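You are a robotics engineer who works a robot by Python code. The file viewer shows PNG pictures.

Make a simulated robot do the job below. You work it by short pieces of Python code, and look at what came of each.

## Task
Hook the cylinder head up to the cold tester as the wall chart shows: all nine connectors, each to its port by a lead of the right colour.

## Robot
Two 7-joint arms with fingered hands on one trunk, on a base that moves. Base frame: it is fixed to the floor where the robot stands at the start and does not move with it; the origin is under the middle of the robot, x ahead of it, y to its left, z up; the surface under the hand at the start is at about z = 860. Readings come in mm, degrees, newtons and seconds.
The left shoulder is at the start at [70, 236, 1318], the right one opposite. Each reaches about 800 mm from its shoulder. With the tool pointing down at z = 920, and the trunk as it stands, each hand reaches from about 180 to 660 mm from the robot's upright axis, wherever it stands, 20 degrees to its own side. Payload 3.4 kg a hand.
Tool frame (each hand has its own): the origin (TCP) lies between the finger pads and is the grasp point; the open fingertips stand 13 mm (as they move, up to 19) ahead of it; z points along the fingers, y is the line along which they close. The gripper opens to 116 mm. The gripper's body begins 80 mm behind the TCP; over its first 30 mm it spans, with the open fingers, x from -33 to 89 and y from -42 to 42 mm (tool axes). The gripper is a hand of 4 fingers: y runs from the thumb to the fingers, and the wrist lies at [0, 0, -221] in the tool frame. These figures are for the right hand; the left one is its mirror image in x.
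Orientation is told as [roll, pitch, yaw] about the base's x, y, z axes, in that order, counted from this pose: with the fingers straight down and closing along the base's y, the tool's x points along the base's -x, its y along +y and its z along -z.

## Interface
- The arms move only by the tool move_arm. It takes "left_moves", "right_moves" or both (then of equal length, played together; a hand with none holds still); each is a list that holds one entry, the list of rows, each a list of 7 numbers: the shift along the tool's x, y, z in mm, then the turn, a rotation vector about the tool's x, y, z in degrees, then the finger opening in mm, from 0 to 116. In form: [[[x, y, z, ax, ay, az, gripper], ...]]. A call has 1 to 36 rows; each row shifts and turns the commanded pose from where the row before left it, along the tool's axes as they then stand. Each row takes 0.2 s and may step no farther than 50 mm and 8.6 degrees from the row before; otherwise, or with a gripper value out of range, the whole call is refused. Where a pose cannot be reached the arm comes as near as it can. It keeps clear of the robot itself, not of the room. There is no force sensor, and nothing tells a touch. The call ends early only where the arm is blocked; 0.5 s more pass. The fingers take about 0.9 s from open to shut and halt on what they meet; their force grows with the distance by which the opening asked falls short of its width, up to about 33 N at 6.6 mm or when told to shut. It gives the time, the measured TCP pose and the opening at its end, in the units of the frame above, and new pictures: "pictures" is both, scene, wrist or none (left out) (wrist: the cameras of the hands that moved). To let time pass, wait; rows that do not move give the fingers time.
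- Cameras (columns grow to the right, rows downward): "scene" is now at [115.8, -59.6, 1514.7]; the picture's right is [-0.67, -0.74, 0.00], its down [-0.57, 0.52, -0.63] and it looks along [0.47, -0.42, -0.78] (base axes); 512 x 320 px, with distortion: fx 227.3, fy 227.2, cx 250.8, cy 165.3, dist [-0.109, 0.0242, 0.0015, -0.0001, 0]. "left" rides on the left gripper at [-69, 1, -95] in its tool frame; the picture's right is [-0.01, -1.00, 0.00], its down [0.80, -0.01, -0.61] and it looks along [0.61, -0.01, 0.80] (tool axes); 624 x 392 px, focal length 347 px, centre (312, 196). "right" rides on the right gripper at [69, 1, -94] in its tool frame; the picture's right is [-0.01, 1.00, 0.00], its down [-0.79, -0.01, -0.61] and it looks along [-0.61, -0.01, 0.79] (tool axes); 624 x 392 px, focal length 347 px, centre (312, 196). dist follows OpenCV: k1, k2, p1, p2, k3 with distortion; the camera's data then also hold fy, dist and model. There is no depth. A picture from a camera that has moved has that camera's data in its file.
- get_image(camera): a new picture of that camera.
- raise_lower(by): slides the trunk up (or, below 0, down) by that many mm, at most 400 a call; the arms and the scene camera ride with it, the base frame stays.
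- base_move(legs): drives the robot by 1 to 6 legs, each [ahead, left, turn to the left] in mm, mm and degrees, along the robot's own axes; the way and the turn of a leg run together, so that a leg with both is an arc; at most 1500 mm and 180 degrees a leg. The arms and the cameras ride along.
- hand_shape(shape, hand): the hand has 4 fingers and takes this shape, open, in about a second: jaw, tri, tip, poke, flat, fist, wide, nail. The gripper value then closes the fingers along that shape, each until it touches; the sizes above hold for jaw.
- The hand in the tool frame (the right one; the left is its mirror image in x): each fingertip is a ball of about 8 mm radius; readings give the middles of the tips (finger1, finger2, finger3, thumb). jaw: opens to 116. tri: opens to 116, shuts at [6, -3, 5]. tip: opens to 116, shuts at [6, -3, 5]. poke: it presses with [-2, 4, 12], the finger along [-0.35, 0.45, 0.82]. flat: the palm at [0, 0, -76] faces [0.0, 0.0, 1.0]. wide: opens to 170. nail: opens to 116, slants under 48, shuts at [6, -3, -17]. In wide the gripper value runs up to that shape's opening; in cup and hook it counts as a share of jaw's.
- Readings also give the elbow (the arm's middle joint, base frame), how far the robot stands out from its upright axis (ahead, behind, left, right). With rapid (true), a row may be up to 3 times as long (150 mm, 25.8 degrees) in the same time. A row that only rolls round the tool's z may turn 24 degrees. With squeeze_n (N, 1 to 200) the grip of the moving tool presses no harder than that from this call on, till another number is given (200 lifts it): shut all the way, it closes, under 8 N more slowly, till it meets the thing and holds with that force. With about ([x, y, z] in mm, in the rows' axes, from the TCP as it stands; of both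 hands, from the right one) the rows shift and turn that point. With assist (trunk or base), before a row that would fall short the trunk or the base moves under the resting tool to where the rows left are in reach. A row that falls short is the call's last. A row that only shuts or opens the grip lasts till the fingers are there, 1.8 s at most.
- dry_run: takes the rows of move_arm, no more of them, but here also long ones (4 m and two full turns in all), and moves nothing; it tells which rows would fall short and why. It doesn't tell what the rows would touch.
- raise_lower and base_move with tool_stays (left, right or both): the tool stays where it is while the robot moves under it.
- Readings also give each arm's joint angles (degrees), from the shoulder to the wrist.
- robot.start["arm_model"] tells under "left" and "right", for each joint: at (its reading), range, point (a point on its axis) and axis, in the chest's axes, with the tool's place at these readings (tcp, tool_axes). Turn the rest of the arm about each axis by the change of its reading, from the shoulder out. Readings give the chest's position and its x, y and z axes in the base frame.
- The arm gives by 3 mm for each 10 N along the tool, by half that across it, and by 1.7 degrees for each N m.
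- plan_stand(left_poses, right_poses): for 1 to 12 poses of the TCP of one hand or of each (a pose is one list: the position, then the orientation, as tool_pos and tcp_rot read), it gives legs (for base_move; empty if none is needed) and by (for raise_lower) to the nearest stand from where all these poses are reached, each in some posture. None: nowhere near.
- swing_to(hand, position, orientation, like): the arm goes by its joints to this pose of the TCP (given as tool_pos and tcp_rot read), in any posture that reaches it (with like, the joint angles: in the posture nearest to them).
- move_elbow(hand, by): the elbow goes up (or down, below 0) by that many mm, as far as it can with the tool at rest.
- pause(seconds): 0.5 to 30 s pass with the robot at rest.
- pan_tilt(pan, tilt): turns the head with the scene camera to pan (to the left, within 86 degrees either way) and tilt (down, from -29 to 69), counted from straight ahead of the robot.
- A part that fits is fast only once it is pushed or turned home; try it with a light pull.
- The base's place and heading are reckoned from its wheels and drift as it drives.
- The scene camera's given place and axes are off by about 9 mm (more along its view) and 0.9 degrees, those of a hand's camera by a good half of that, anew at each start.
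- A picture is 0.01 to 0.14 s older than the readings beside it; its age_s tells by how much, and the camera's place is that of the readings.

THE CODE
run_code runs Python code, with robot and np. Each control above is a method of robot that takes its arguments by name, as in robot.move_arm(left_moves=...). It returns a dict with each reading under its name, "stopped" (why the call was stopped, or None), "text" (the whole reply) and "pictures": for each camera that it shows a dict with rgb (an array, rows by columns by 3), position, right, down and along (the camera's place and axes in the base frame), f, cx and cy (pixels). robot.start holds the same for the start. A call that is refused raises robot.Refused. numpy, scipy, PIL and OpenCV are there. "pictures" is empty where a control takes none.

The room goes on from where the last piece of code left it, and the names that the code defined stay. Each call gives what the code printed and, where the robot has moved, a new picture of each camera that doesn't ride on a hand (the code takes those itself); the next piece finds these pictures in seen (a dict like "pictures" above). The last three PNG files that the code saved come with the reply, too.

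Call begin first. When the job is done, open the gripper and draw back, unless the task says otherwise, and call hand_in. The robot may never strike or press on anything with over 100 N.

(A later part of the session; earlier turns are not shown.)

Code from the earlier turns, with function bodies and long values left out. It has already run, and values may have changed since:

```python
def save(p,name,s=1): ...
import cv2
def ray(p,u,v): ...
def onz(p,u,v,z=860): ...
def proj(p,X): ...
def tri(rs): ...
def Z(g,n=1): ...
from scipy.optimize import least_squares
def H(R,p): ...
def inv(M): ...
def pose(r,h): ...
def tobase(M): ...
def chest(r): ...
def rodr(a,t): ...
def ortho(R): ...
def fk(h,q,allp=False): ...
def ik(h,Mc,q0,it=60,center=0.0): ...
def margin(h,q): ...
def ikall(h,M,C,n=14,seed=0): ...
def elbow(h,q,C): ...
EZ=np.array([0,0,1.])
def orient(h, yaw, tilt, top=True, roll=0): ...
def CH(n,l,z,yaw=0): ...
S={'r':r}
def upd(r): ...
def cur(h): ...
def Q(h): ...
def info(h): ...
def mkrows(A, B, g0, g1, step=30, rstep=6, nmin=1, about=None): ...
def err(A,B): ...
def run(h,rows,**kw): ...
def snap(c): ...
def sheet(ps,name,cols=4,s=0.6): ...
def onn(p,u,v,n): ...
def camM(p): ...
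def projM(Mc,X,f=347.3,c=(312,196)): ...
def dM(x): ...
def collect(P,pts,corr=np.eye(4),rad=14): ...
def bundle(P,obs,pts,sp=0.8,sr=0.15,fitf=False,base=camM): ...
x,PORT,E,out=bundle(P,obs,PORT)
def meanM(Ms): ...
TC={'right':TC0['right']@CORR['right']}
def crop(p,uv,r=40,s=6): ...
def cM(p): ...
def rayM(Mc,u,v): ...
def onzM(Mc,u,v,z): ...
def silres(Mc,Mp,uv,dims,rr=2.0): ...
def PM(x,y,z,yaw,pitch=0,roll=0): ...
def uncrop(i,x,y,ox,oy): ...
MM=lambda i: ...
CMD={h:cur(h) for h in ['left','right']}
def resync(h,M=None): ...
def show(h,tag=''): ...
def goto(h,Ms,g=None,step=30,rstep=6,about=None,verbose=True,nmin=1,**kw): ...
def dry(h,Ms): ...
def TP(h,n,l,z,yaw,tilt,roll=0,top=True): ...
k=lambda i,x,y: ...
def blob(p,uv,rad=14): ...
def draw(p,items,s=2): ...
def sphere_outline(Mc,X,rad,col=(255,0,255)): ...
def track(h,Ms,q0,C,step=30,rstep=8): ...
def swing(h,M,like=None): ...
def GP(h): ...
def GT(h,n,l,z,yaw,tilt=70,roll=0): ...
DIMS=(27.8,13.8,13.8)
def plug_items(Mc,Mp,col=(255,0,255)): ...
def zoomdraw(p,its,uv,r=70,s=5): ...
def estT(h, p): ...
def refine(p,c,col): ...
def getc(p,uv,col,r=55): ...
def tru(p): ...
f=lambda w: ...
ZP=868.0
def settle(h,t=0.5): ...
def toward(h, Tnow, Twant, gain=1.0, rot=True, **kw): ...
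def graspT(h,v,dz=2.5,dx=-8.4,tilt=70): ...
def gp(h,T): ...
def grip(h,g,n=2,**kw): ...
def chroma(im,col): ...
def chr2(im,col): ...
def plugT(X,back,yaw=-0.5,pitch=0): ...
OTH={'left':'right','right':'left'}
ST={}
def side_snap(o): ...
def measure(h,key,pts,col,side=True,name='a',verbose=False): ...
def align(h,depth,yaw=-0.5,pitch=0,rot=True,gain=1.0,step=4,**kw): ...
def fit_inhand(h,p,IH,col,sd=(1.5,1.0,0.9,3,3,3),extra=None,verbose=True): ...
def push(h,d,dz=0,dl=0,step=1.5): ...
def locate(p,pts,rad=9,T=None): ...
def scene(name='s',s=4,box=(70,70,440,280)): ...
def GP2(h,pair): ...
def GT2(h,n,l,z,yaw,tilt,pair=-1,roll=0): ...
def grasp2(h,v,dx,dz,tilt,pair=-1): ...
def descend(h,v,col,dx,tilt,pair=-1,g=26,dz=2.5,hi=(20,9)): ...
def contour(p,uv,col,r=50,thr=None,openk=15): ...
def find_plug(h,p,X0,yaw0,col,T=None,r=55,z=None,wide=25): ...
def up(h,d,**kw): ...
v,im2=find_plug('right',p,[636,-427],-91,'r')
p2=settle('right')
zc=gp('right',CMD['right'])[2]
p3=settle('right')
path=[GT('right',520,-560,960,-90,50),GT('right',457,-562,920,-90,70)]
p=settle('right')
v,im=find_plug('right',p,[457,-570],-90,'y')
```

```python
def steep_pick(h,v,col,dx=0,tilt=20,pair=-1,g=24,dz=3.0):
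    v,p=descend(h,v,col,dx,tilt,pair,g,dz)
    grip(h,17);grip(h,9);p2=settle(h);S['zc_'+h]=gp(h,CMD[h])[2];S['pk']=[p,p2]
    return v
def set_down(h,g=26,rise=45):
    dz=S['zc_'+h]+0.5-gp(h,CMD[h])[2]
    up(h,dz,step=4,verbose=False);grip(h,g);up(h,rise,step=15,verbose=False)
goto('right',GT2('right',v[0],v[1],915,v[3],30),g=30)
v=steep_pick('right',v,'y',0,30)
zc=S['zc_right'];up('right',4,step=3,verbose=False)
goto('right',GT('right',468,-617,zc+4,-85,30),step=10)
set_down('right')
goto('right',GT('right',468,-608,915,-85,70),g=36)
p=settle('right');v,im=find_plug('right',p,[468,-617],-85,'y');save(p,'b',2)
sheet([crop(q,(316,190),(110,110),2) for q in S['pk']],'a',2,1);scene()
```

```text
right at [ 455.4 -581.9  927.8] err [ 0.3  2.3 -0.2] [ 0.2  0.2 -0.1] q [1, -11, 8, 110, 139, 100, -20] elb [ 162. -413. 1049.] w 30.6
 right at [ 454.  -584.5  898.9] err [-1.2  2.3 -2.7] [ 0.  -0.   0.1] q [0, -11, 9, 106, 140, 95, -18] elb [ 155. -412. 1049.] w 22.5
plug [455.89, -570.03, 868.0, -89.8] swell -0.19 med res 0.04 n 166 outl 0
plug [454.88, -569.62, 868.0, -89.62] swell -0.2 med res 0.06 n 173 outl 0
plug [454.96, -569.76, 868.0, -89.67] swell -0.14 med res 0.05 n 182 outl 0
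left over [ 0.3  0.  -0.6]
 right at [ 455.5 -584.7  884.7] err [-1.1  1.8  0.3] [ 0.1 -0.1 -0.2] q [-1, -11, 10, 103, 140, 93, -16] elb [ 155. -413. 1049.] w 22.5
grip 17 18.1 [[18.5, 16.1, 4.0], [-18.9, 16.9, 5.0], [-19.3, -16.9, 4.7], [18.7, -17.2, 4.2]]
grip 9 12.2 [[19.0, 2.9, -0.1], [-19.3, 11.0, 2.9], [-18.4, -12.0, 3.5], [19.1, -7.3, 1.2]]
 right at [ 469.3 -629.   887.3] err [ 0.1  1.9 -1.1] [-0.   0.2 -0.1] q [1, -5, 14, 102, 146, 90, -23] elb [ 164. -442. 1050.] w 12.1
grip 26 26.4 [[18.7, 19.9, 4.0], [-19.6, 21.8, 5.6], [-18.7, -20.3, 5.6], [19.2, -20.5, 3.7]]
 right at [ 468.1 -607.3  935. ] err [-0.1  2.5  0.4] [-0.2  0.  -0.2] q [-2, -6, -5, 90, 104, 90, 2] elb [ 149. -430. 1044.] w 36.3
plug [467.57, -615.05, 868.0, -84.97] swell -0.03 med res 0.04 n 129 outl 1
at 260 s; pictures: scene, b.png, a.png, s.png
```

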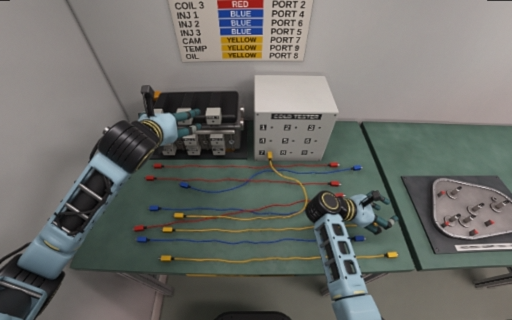

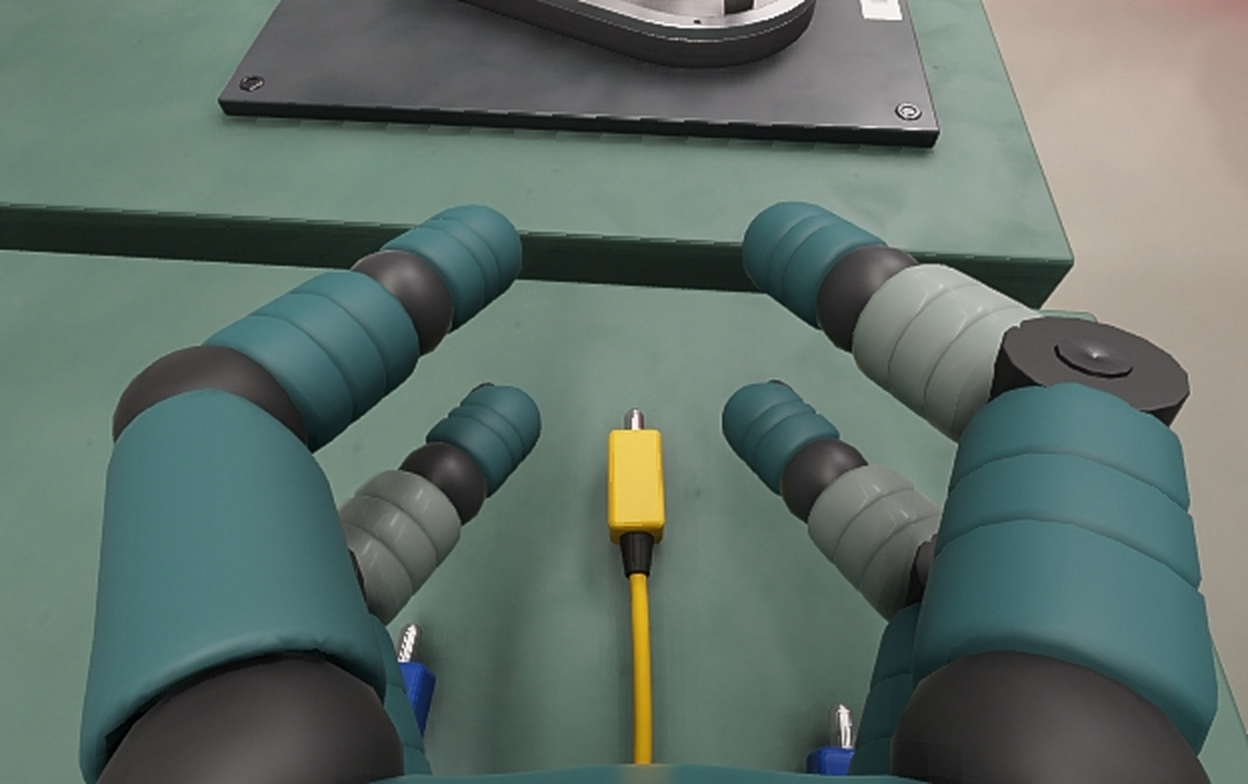

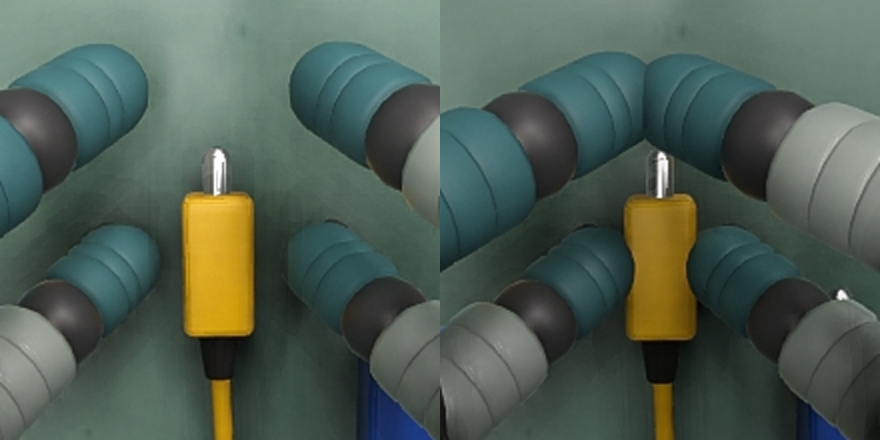

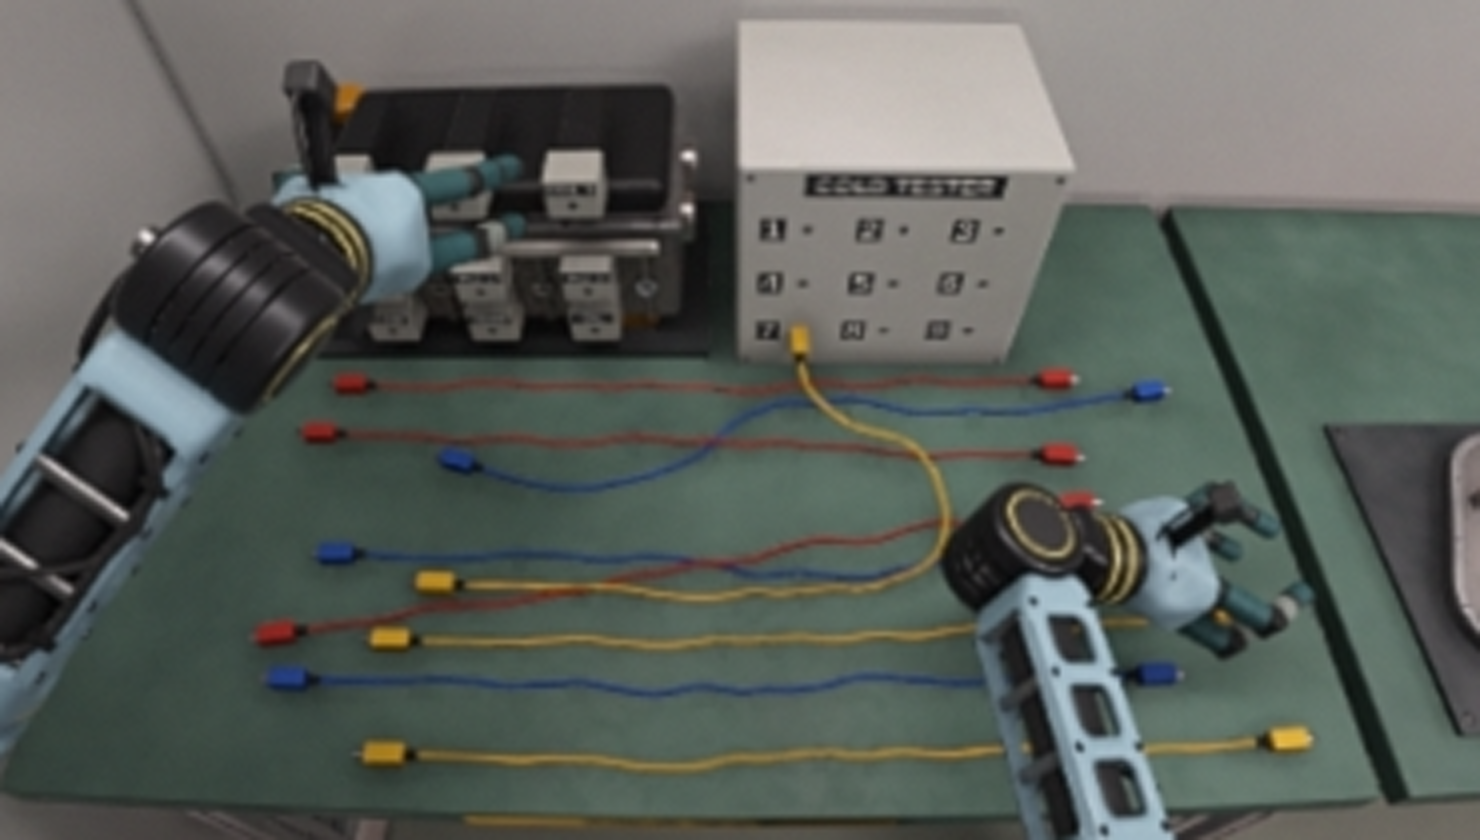

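```python
def low_pick(h,v,col,g=26,dz=2.5,dx=-8.4,name='a'):
    v,p=descend(h,v,col,dx,70,-1,g,dz)
    grip(h,17);grip(h,8);p2=settle(h);S['zc_'+h]=gp(h,CMD[h])[2]
    vg,_=find_plug(h,p2,v,v[3],col,wide=3)
    if np.linalg.norm(vg[:2]-v[:2])>4 or abs(vg[3]-v[3])>8: print('odd fit after closing');vg=v
    IH0=inv(p2['T'])@PM(*vg);print('IH0',IH0[:3,3],IH0[:3,0].round(3).tolist())
    up(h,15,step=5,verbose=False);p3=settle(h)
    IH,im=fit_inhand(h,p3,IH0,col);ST.update(IH0=IH0,IH=IH,skip=None)
    sheet([crop(q,(316,185),(75,100),3) for q in (p,p2)]+[im[:,75:525]],name,3,1)
    return v
def PT(h,X,back,yaw=-0.5,roll=0):
    # tool pose that puts the pin's tip 'back' mm before the hole X
    W=PM(0,0,0,yaw,0,roll);W[:3,3]=X-W[:3,0]*(24+back);return W@inv(ST['IH'])
def watch(o,X,dist=1.0):
    s=1 if o=='left' else -1
    return TP(o,605,X[1]+s*127*dist,X[2]+59,-55*s,92)
v=low_pick('right',v,'y')
path=[GT('right',465,-590,945,-80),GT('right',520,-450,960,-40),GT('right',600,-365,940,-0.5),PT('right',PORT[8],45)]
print(dry('right',path))
```

```text
plug [466.84, -612.72, 868.0, -85.09] swell -0.16 med res 0.04 n 143 outl 0
plug [466.81, -612.98, 868.0, -85.16] swell -0.18 med res 0.05 n 149 outl 3
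plug [466.89, -613.24, 868.0, -85.13] swell -0.17 med res 0.03 n 151 outl 0
left over [0.2 0.  0.6]
 right at [ 466.5 -606.8  890.3] err [-0.7  1.9  0.2] [ 0.1  0.2 -0.3] q [-1, -5, -5, 81, 105, 88, 9] elb [ 156. -432. 1045.] w 26.5
grip 17 17.0 [[18.4, 16.9, 4.8], [-19.1, 17.4, 4.9], [-19.2, -17.8, 5.0], [19.0, -15.9, 4.4]]
grip 8 10.5 [[18.5, 3.8, 0.8], [-18.5, 12.8, 4.0], [-18.7, -11.8, 3.6], [18.3, -6.9, 2.6]]
plug [466.6, -612.8, 868.0, -85.96] swell -0.17 med res 0.04 n 109 outl 12
IH0 [-18.1   0.   13. ] [0.345, 0.012, 0.938]
inhand d [0.4, -0.11, -0.38, 0.13, 0.92, 0.49, -0.13, -0.5] med 0.02 n 86 outl 0 tip [-10.5   0.2  36.1]
every row is in reach
at 269 s; pictures: scene, a.png
```

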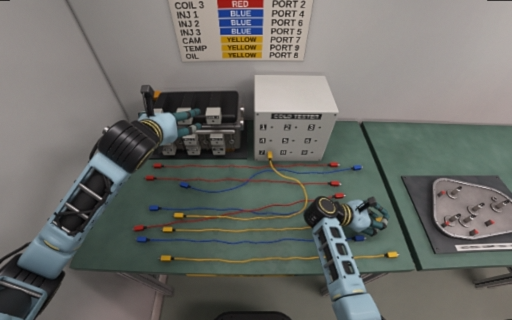

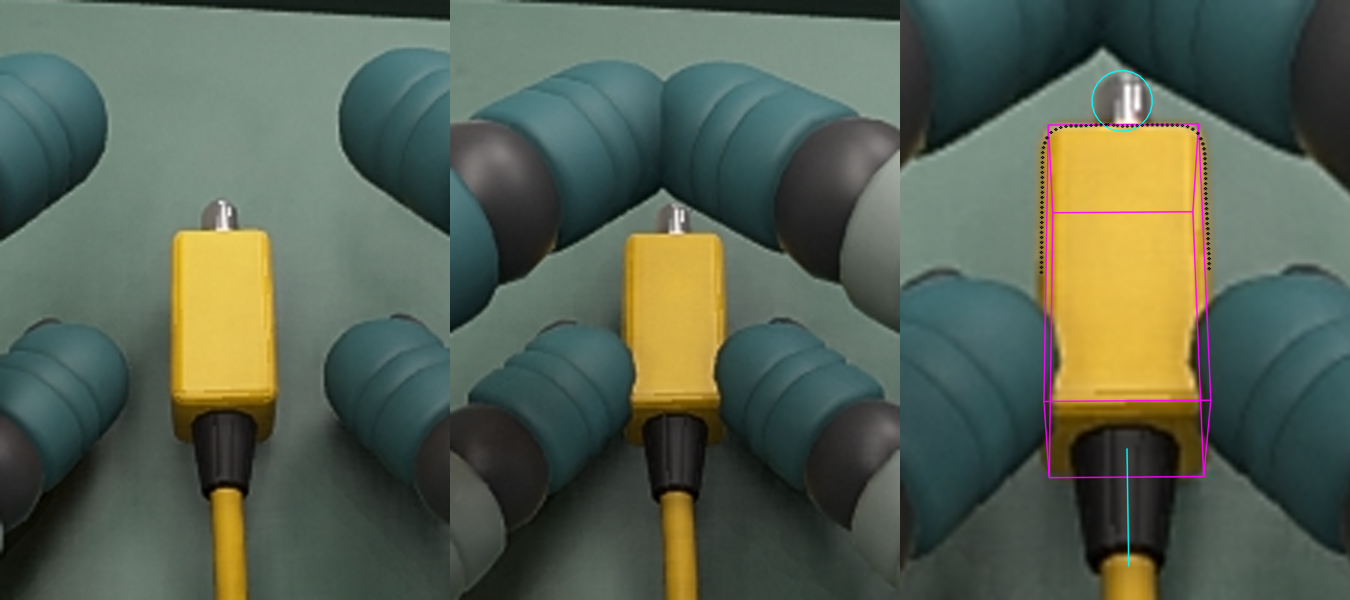

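```python
def lineup(h,key,pts,col,side=True,yaw=-0.5):
    ST['skip']=None
    measure(h,key,pts,col,side,'a')
    align(h,-12,yaw=yaw,step=10,verbose=False);measure(h,key,pts,col,side,'a');ST['skip']=key
    align(h,-3,yaw=yaw,verbose=False);d=measure(h,key,pts,col,side,'a')
    for i in range(3):
        if np.hypot(d[1],d[2]-0.2)<0.6: break
        ST['d']=d-[0,0,0.2];align(h,-2,rot=False,gain=0.9,verbose=False);d=measure(h,key,pts,col,side,'a')
    ST['lag0']=err(CMD[h],ST['T'])[0][0];show(h)
    return d
goto('right',path,step=22,rstep=5)
goto('left',[TP('left',600,-120,1060,-35,75),watch('left',PORT[8])])
lineup('right',8,PORT,'y');save(ST['p'],'b',1.5)
```

```text
right at [ 638.8 -361.5  934.1] err [-1.7  0.1  1.1] [ 0.3 -0.1 -0.1] q [2, 13, -31, 92, 133, 34, -25] elb [ 167. -508. 1050.] w 10.6
 left at [ 605.3 -238.8  971. ] err [ 0.3 -3.4  0.9] [-0.3  0.1  0.1] q [27, 26, -61, 72, 9, 27, 118] elb [ 258.  112. 1096.] w 116.2
locate [8, 9] shift [0.2 0.3 0.1] [0.03, 0.0, -0.05] res 0.02
locate [4, 5, 6, 8, 9] shift [-0.3  0.9  0.6] [0.12, -0.16, 0.06] res 0.15
inhand d [1.68, -0.16, -2.31, -0.34, -0.76, 1.74, -0.06, -0.39] med 0.04 n 73 outl 0 tip [-11.   -0.5  37.7]
>> tip-hole [-44.69, 2.06, -0.08] yaw 0.8 pitch up 1.7 cmd err [-1.1  1.   0.9]
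locate [9] shift [0.3 0.2 0.2] [0.01, 0.0, -0.01] res 0.0
locate [4, 5, 6, 8] shift [-0.3  0.8  0.7] [0.12, -0.14, 0.05] res 0.1
inhand d [1.67, -0.16, -1.69, -0.17, 2.34, 1.68, -0.05, -0.6] med 0.02 n 87 outl 0 tip [-12.   -0.4  38. ]
>> tip-hole [-12.24, 0.78, -1.75] yaw -0.7 pitch up -3.1 cmd err [-1.1  1.9  0.2]
locate [4, 5, 6] shift [0.4 1.4 0.1] [-0.1, -0.0, -0.06] res 0.06
locate [4, 5, 6] shift [-0.6  1.   0.9] [0.14, -0.05, -0.0] res 0.08
inhand d [1.42, -0.19, -1.75, 0.35, 0.79, 1.82, -0.1, -0.77] med 0.03 n 87 outl 0 tip [-11.4  -0.5  37.5]
>> tip-hole [-2.34, -0.19, 0.56] yaw -0.3 pitch up 1.3 cmd err [-0.2  1.6  0.1]
 right at [ 681.7 -363.2  934.2] err [-0.2  0.7  0.1] [ 0.2  0.2 -0. ] q [10, 9, -30, 82, 131, 32, -22] elb [ 198. -492. 1055.] w 10.6
at 282 s; pictures: scene, a.png, b.png
```

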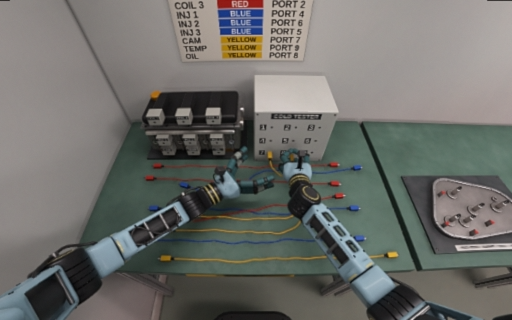

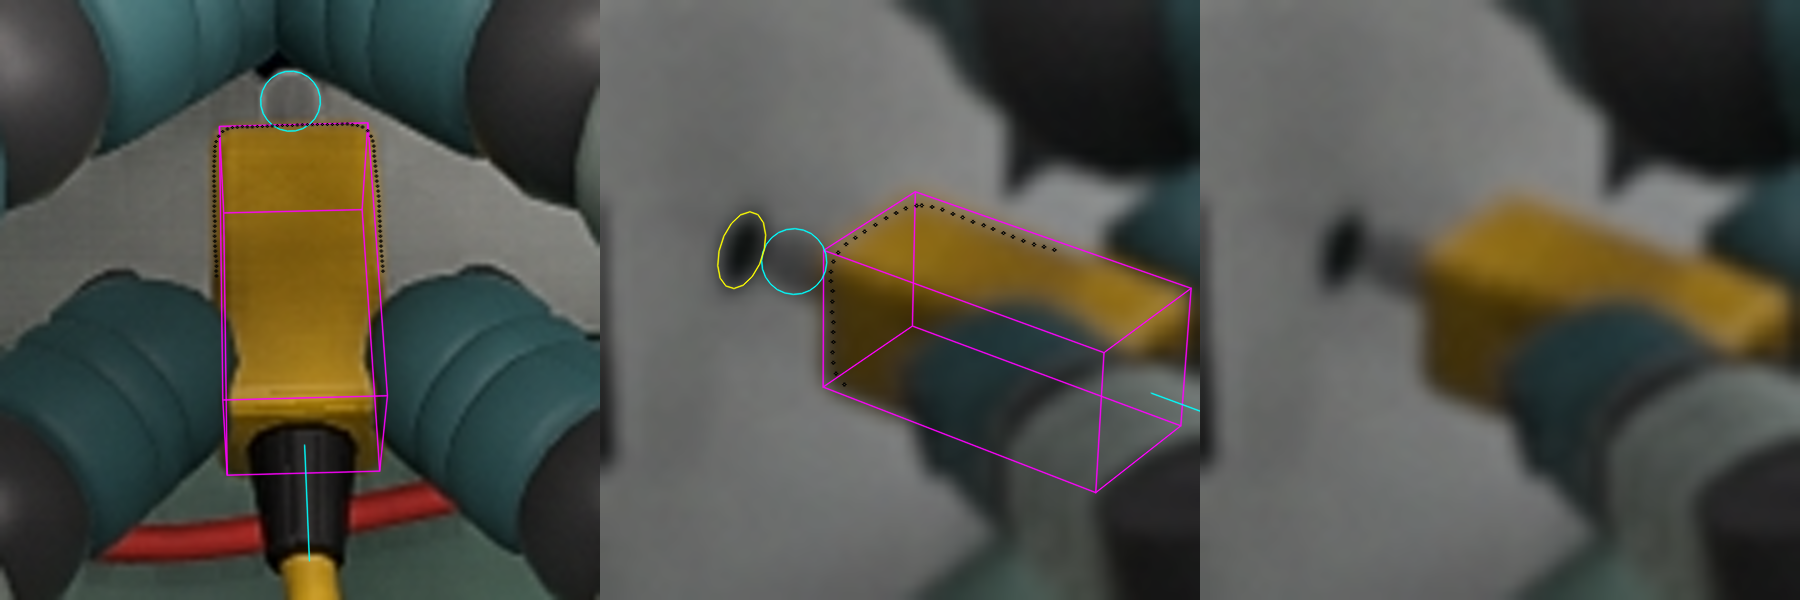

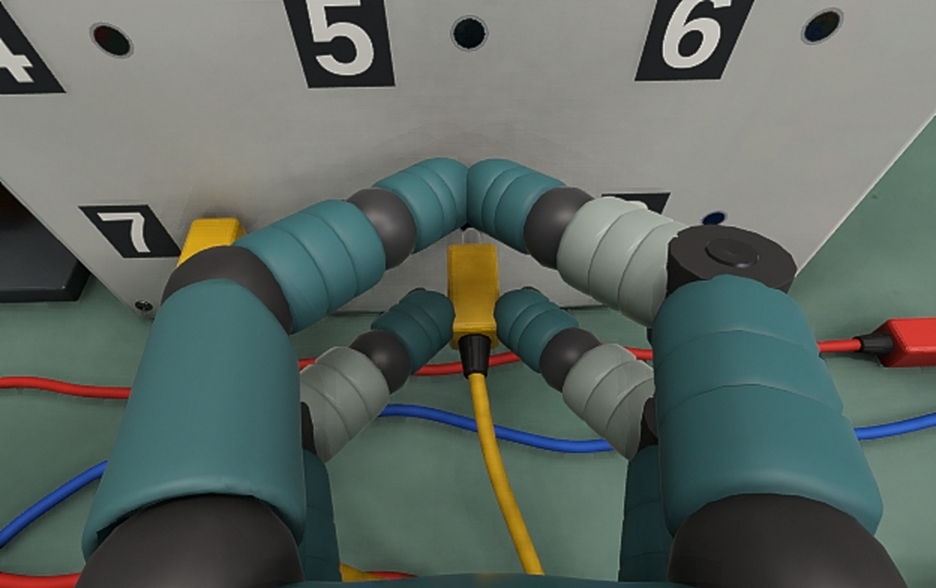

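```python
import io,contextlib
def quiet(fn,*a,**k):
    b=io.StringIO()
    with contextlib.redirect_stdout(b): r=fn(*a,**k)
    S['log']=b.getvalue()
    for l in S['log'].split('\n'):
        if 'STOP' in l or 'NOTE' in l or 'fail' in l: print(l)
    return r
def push_home(h,key,pts,col,side=True):
    lag=lambda:ST['lag0']-err(CMD[h],ST['T'])[0][0]
    def m(tag):
        d=quiet(measure,h,key,pts,col,side,'a');print(tag,'depth',d.round(2).tolist(),'lag',round(lag(),1),'yaw',round(ST['yaw'],1),'pit',round(ST['pit'],1),'tip',(ST['IH']@[24,0,0,1])[:3]);return d[0]
    quiet(push,h,5-ST['d'][0]);x=m('push')
    if x<1.8: print('NOT ENTERED');return False
    home=False
    for i in range(9):
        st=3.5 if x<8 else 1.8
        if lag()+st>10: print('LAG LIMIT');break
        quiet(push,h,st);x2=m('push')
        if x>8.3 and x2-x<0.5 and lag()>3.5: home=True;x=x2;break
        x=x2
    if not home: return False
    quiet(push,h,-lag()-2.5);x3=m('pull')
    ok=x-x3<0.8
    quiet(push,h,1.7)
    print('HOME' if ok else 'CAME OUT');return ok
def release(h,key,name='b'):
    quiet(grip,h,28)
    goto(h,[H(np.eye(3),[-8,0,3])@CMD[h],H(np.eye(3),[-35,0,30])@CMD[h]],step=8,verbose=False)
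    ST['used'].append(key);ST['skip']=None
    p=settle(h);q=snap(OTH[h]);sheet([p,q],name,2,1.3)
fit_inhand.__defaults__=((1.5,1.0,1.2,2.5,1.3,3),None,True)
ZP=867.0
if push_home('right',8,PORT,'y'): release('right',8)
```

```text
push depth [3.55, -0.12, 0.14] lag 0.9 yaw -0.8 pit 0.4 tip [-12.3  -0.2  37.3]
push depth [5.1, -0.18, -0.45] lag 2.4 yaw -1.0 pit -1.5 tip [-12.9  -0.2  37.1]
push depth [6.09, -0.08, 0.22] lag 4.3 yaw -0.4 pit -0.8 tip [-12.9  -0.4  36.5]
push depth [9.78, -0.18, 1.01] lag 4.0 yaw -0.5 pit 0.6 tip [-12.5  -0.2  36.2]
push depth [9.97, -0.23, 0.83] lag 5.2 yaw -0.6 pit 1.1 tip [-12.1  -0.1  35.8]
pull depth [10.06, -0.14, 0.99] lag -0.9 yaw -0.3 pit 2.0 tip [-11.5  -0.7  37.1]
HOME
at 296 s; pictures: scene, a.png, b.png
```

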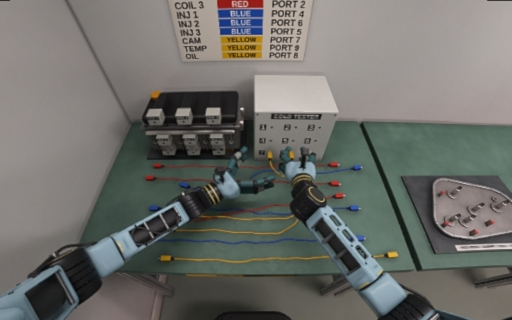

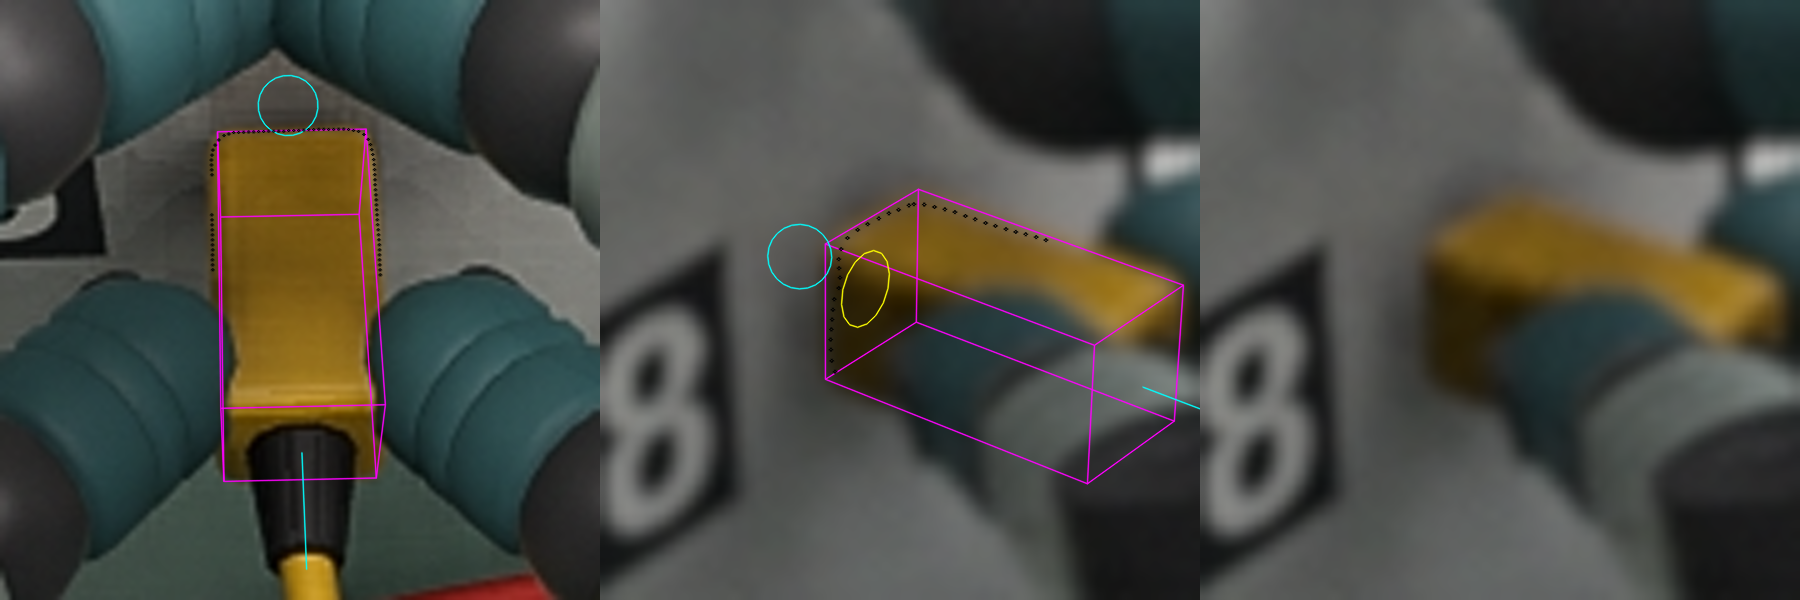

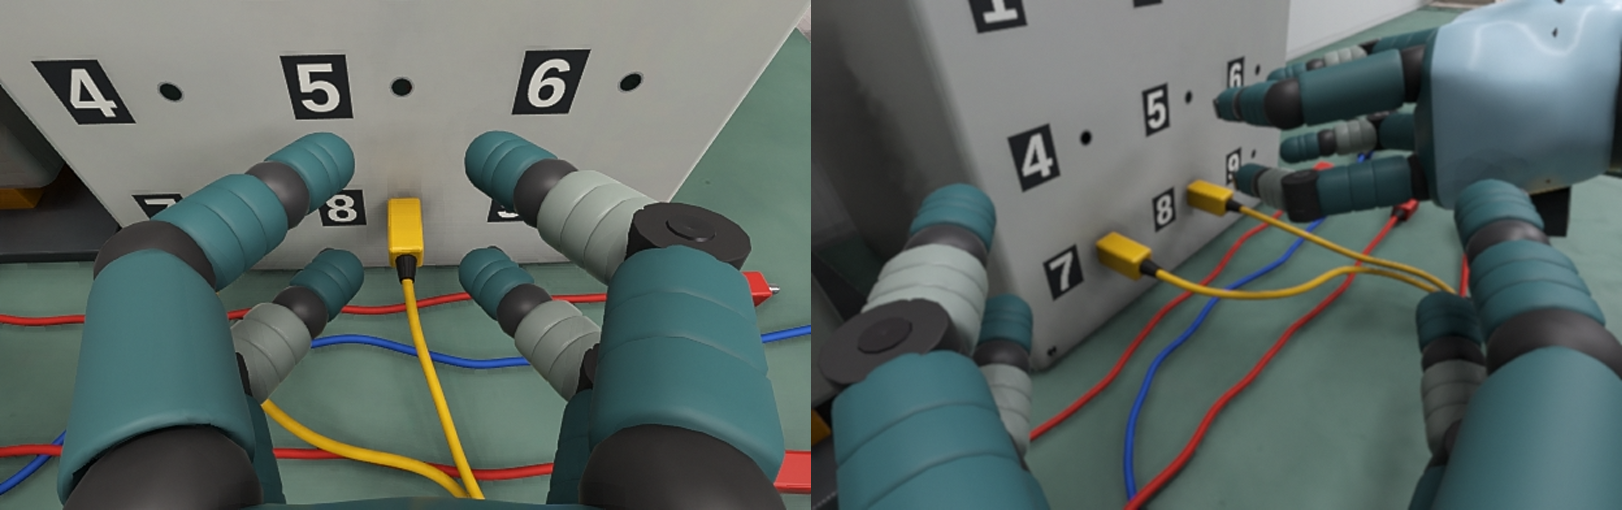

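```python
path=[GT('right',590,-430,980,-15),GT('right',480,-580,980,-60),GT('right',368,-622,915,-90)]
print(dry('right',path+[GT('right',368,-622,870,-90)]))
goto('right',path,g=36)
p=settle('right');v,im=find_plug('right',p,[368,-630],-90,'y');save(p,'b',1.5);scene()
```

```text
every row is in reach
 right at [ 368.1 -622.2  936. ] err [0.1 1.6 1.4] [-0.2 -0.2  0.2] q [-20, -2, -7, 107, 106, 94, 4] elb [  66. -446. 1054.] w 34.4
plug [365.55, -626.38, 867.0, -89.91] swell 0.01 med res 0.04 n 130 outl 2
at 300 s; pictures: scene, b.png, s.png
```

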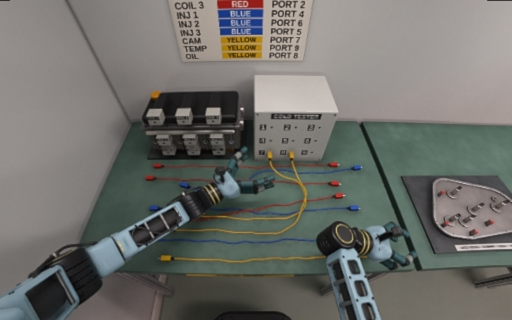

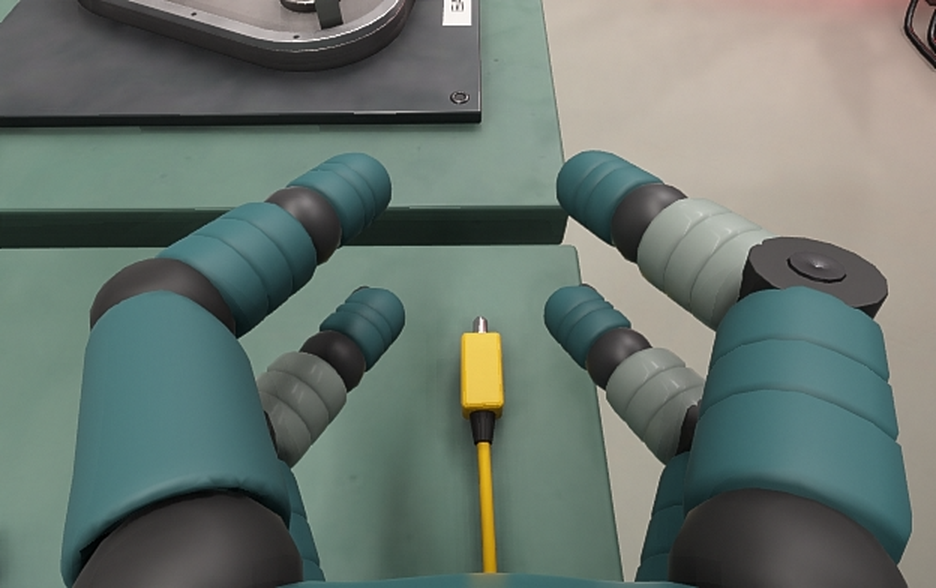

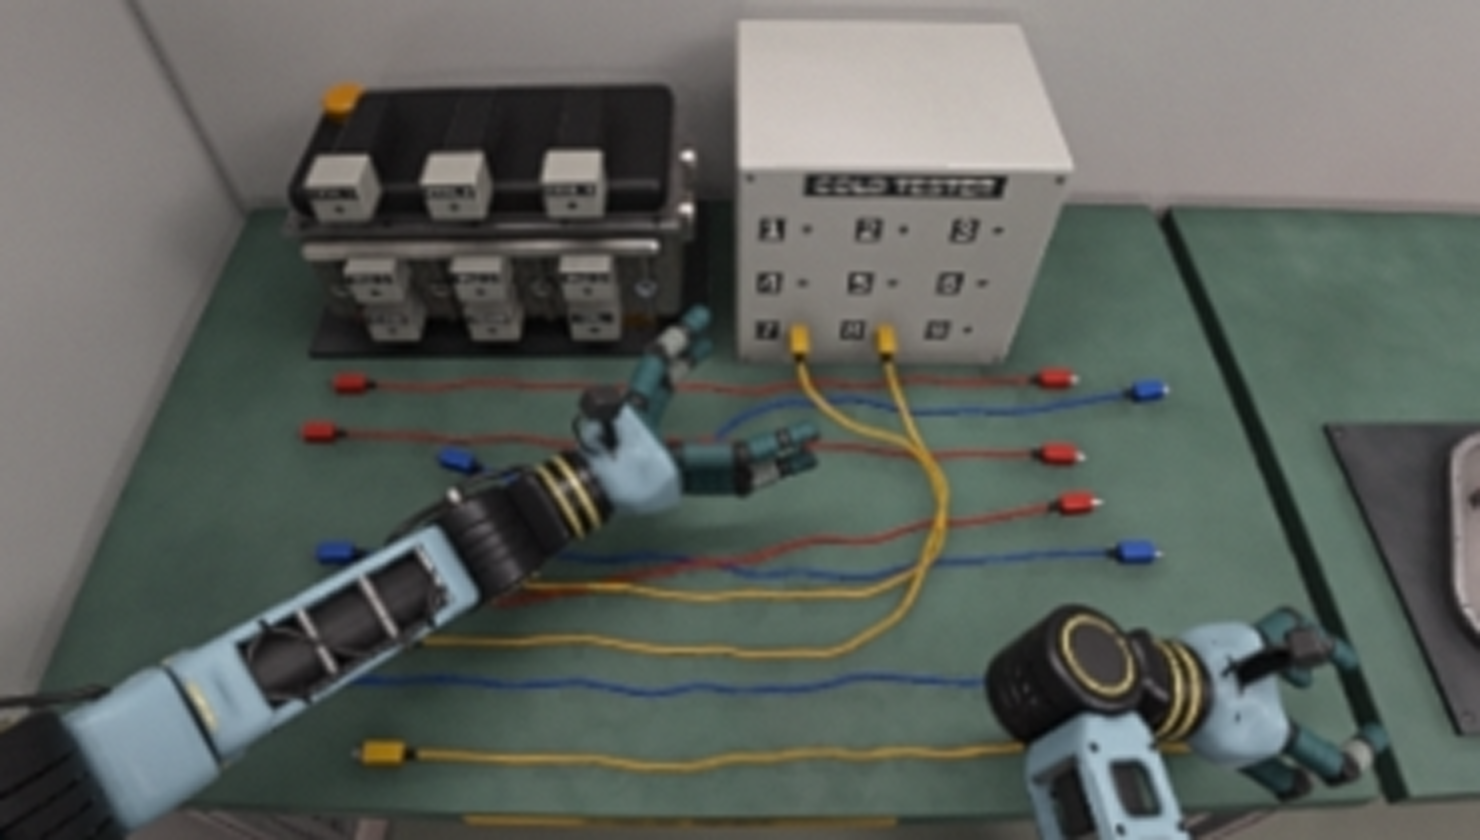

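```python
v=quiet(low_pick,'right',v,'y',name='c');print(S['log'][-420:])
path=[GT('right',400,-600,950,-78),GT('right',520,-500,965,-40),GT('right',605,-440,940,-0.5),PT('right',PORT[9],45)]
t=dry('right',path);print(t)
if 'every' in t:
    goto('right',path,step=22,rstep=5)
    goto('left',watch('left',PORT[9]))
    quiet(lineup,'right',9,PORT,'y');print('\n'.join(l for l in S['log'].split('\n') if l[:2] in('>>',' r',' l')));save(ST['p'],'b',1.5)
```

```text
25.1
grip 17 17.7 [[18.6, 16.5, 5.7], [-18.5, 17.7, 5.1], [-19.0, -16.9, 4.6], [19.2, -16.9, 4.2]]
grip 8 13.5 [[18.8, 2.2, -1.3], [-18.9, 11.4, 3.0], [-19.7, -12.5, 2.9], [18.7, -7.2, 1.1]]
plug [365.73, -625.63, 867.0, -90.21] swell -0.09 med res 0.05 n 124 outl 34
IH0 [-19.    0.2  13.5] [0.337, 0.006, 0.942]
inhand d [0.24, -0.03, -0.35, -0.41, 0.08, 0.1, -0.05, -0.5] med 0.02 n 80 outl 0 tip [-11.2   0.3  36.4]

every row is in reach
 right at [ 640.9 -435.3  934.9] err [1.  1.6 0.9] [ 0.1  0.3 -0. ] q [1, 24, -27, 96, 144, 30, -26] elb [ 155. -561. 1066.] w 13.5
 left at [ 606.5 -314.3  969.7] err [ 1.5 -3.6 -0.6] [-0.1  0.2  0.4] q [28, 14, -61, 66, 8, 23, 114] elb [ 266.   54. 1085.] w 116.2
>> tip-hole [-44.12, 1.43, 1.69] yaw -0.1 pitch up -0.2 cmd err [1.  0.8 1.6]
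>> tip-hole [-12.31, -0.62, 0.65] yaw -0.6 pitch up 0.2 cmd err [0.9 0.3 1.8]
>> tip-hole [-2.95, -0.83, -0.55] yaw -0.6 pitch up -1.4 cmd err [ 0.8 -0.5  1.9]
>> tip-hole [-1.84, -0.25, 0.64] yaw -0.7 pitch up -1.5 cmd err [ 1.  -0.7  2.3]
 right at [ 682.2 -437.7  933.7] err [-0.  -0.8  1.3] [ 0.1 -0.1 -0.3] q [9, 21, -28, 86, 145, 28, -26] elb [ 191. -550. 1067.] w 13.5
at 326 s; pictures: scene, c.png, a.png, b.png
```

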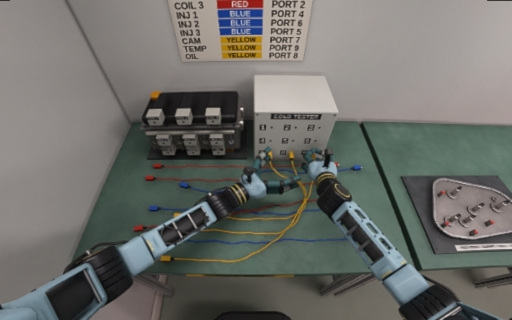

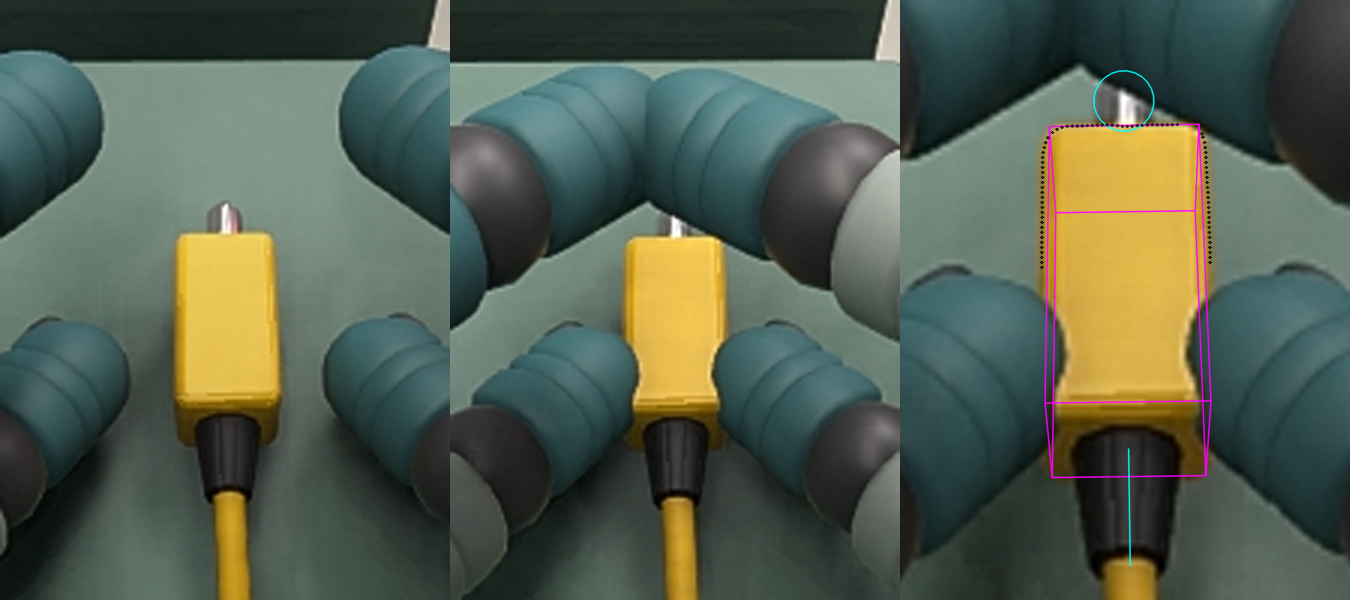

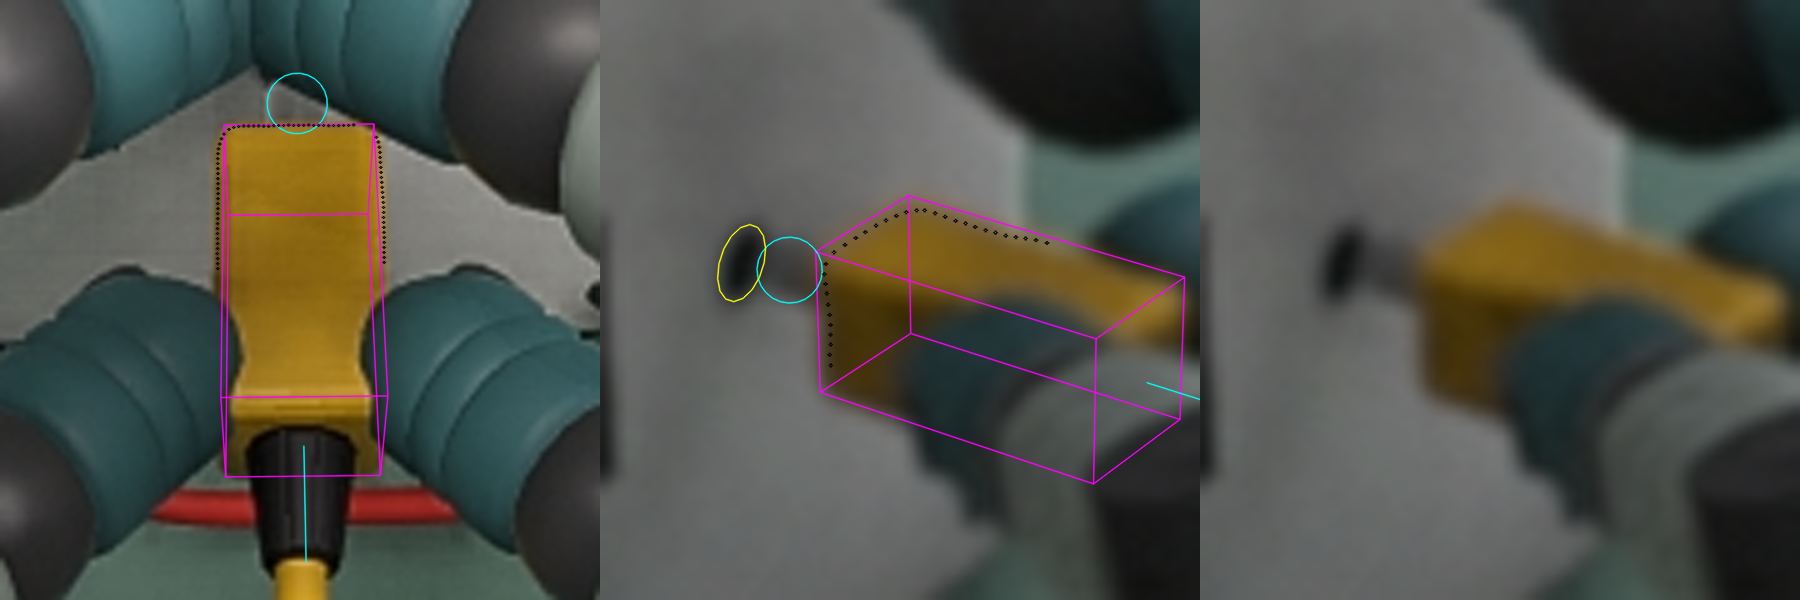

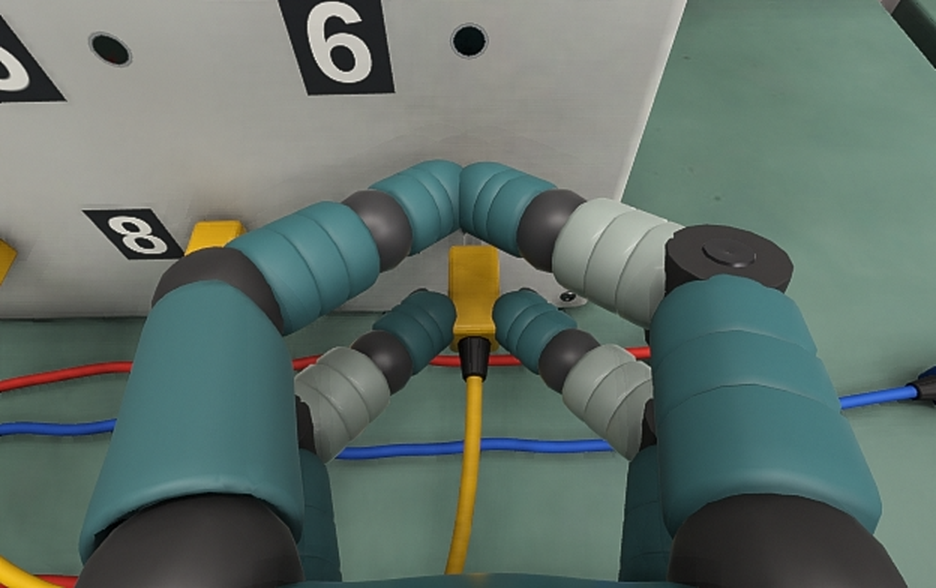

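```python
if push_home('right',9,PORT,'y'):
    release('right',9)
    goto('right',[GT('right',620,-480,1020,-10),TP('right',600,-620,1120,-25,75)])
    goto('left',[TP('left',600,-180,1060,-40,75),TP('left',600,0,1160,0,50)])
    scene()
```

```text
push depth [2.92, -0.11, 0.18] lag 1.6 yaw -2.3 pit -0.7 tip [-11.5   0.9  35.8]
push depth [4.62, -0.12, 0.0] lag 3.4 yaw -1.6 pit 0.1 tip [-11.2   0.5  35.7]
push depth [5.96, 0.01, 0.01] lag 5.0 yaw -1.2 pit -0.4 tip [-11.4   0.3  35.3]
push depth [9.93, -0.19, 0.47] lag 4.3 yaw -1.8 pit 0.0 tip [-10.9   0.6  34.9]
push depth [9.91, -0.31, 0.57] lag 5.8 yaw -2.0 pit -0.2 tip [-11.    0.7  34.6]
pull depth [9.93, -0.34, 0.69] lag -1.2 yaw -1.6 pit 0.5 tip [-10.7   0.6  35.8]
HOME
 right at [ 598.9 -620.2 1121.8] err [-1.1 -0.2  1.8] [ 0.3  0.3 -0. ] q [-8, 42, -3, 126, 162, 60, -31] elb [ 125. -640. 1112.] w 26.8
 left at [ 599.4   -1.6 1159.6] err [-0.6 -1.6 -0.4] [-0.1  0.1 -0.1] q [30, 47, -26, 130, 27, -86, 135] elb [ 252.  199. 1159.] w 116.2
at 346 s; pictures: scene, a.png, b.png, s.png
```

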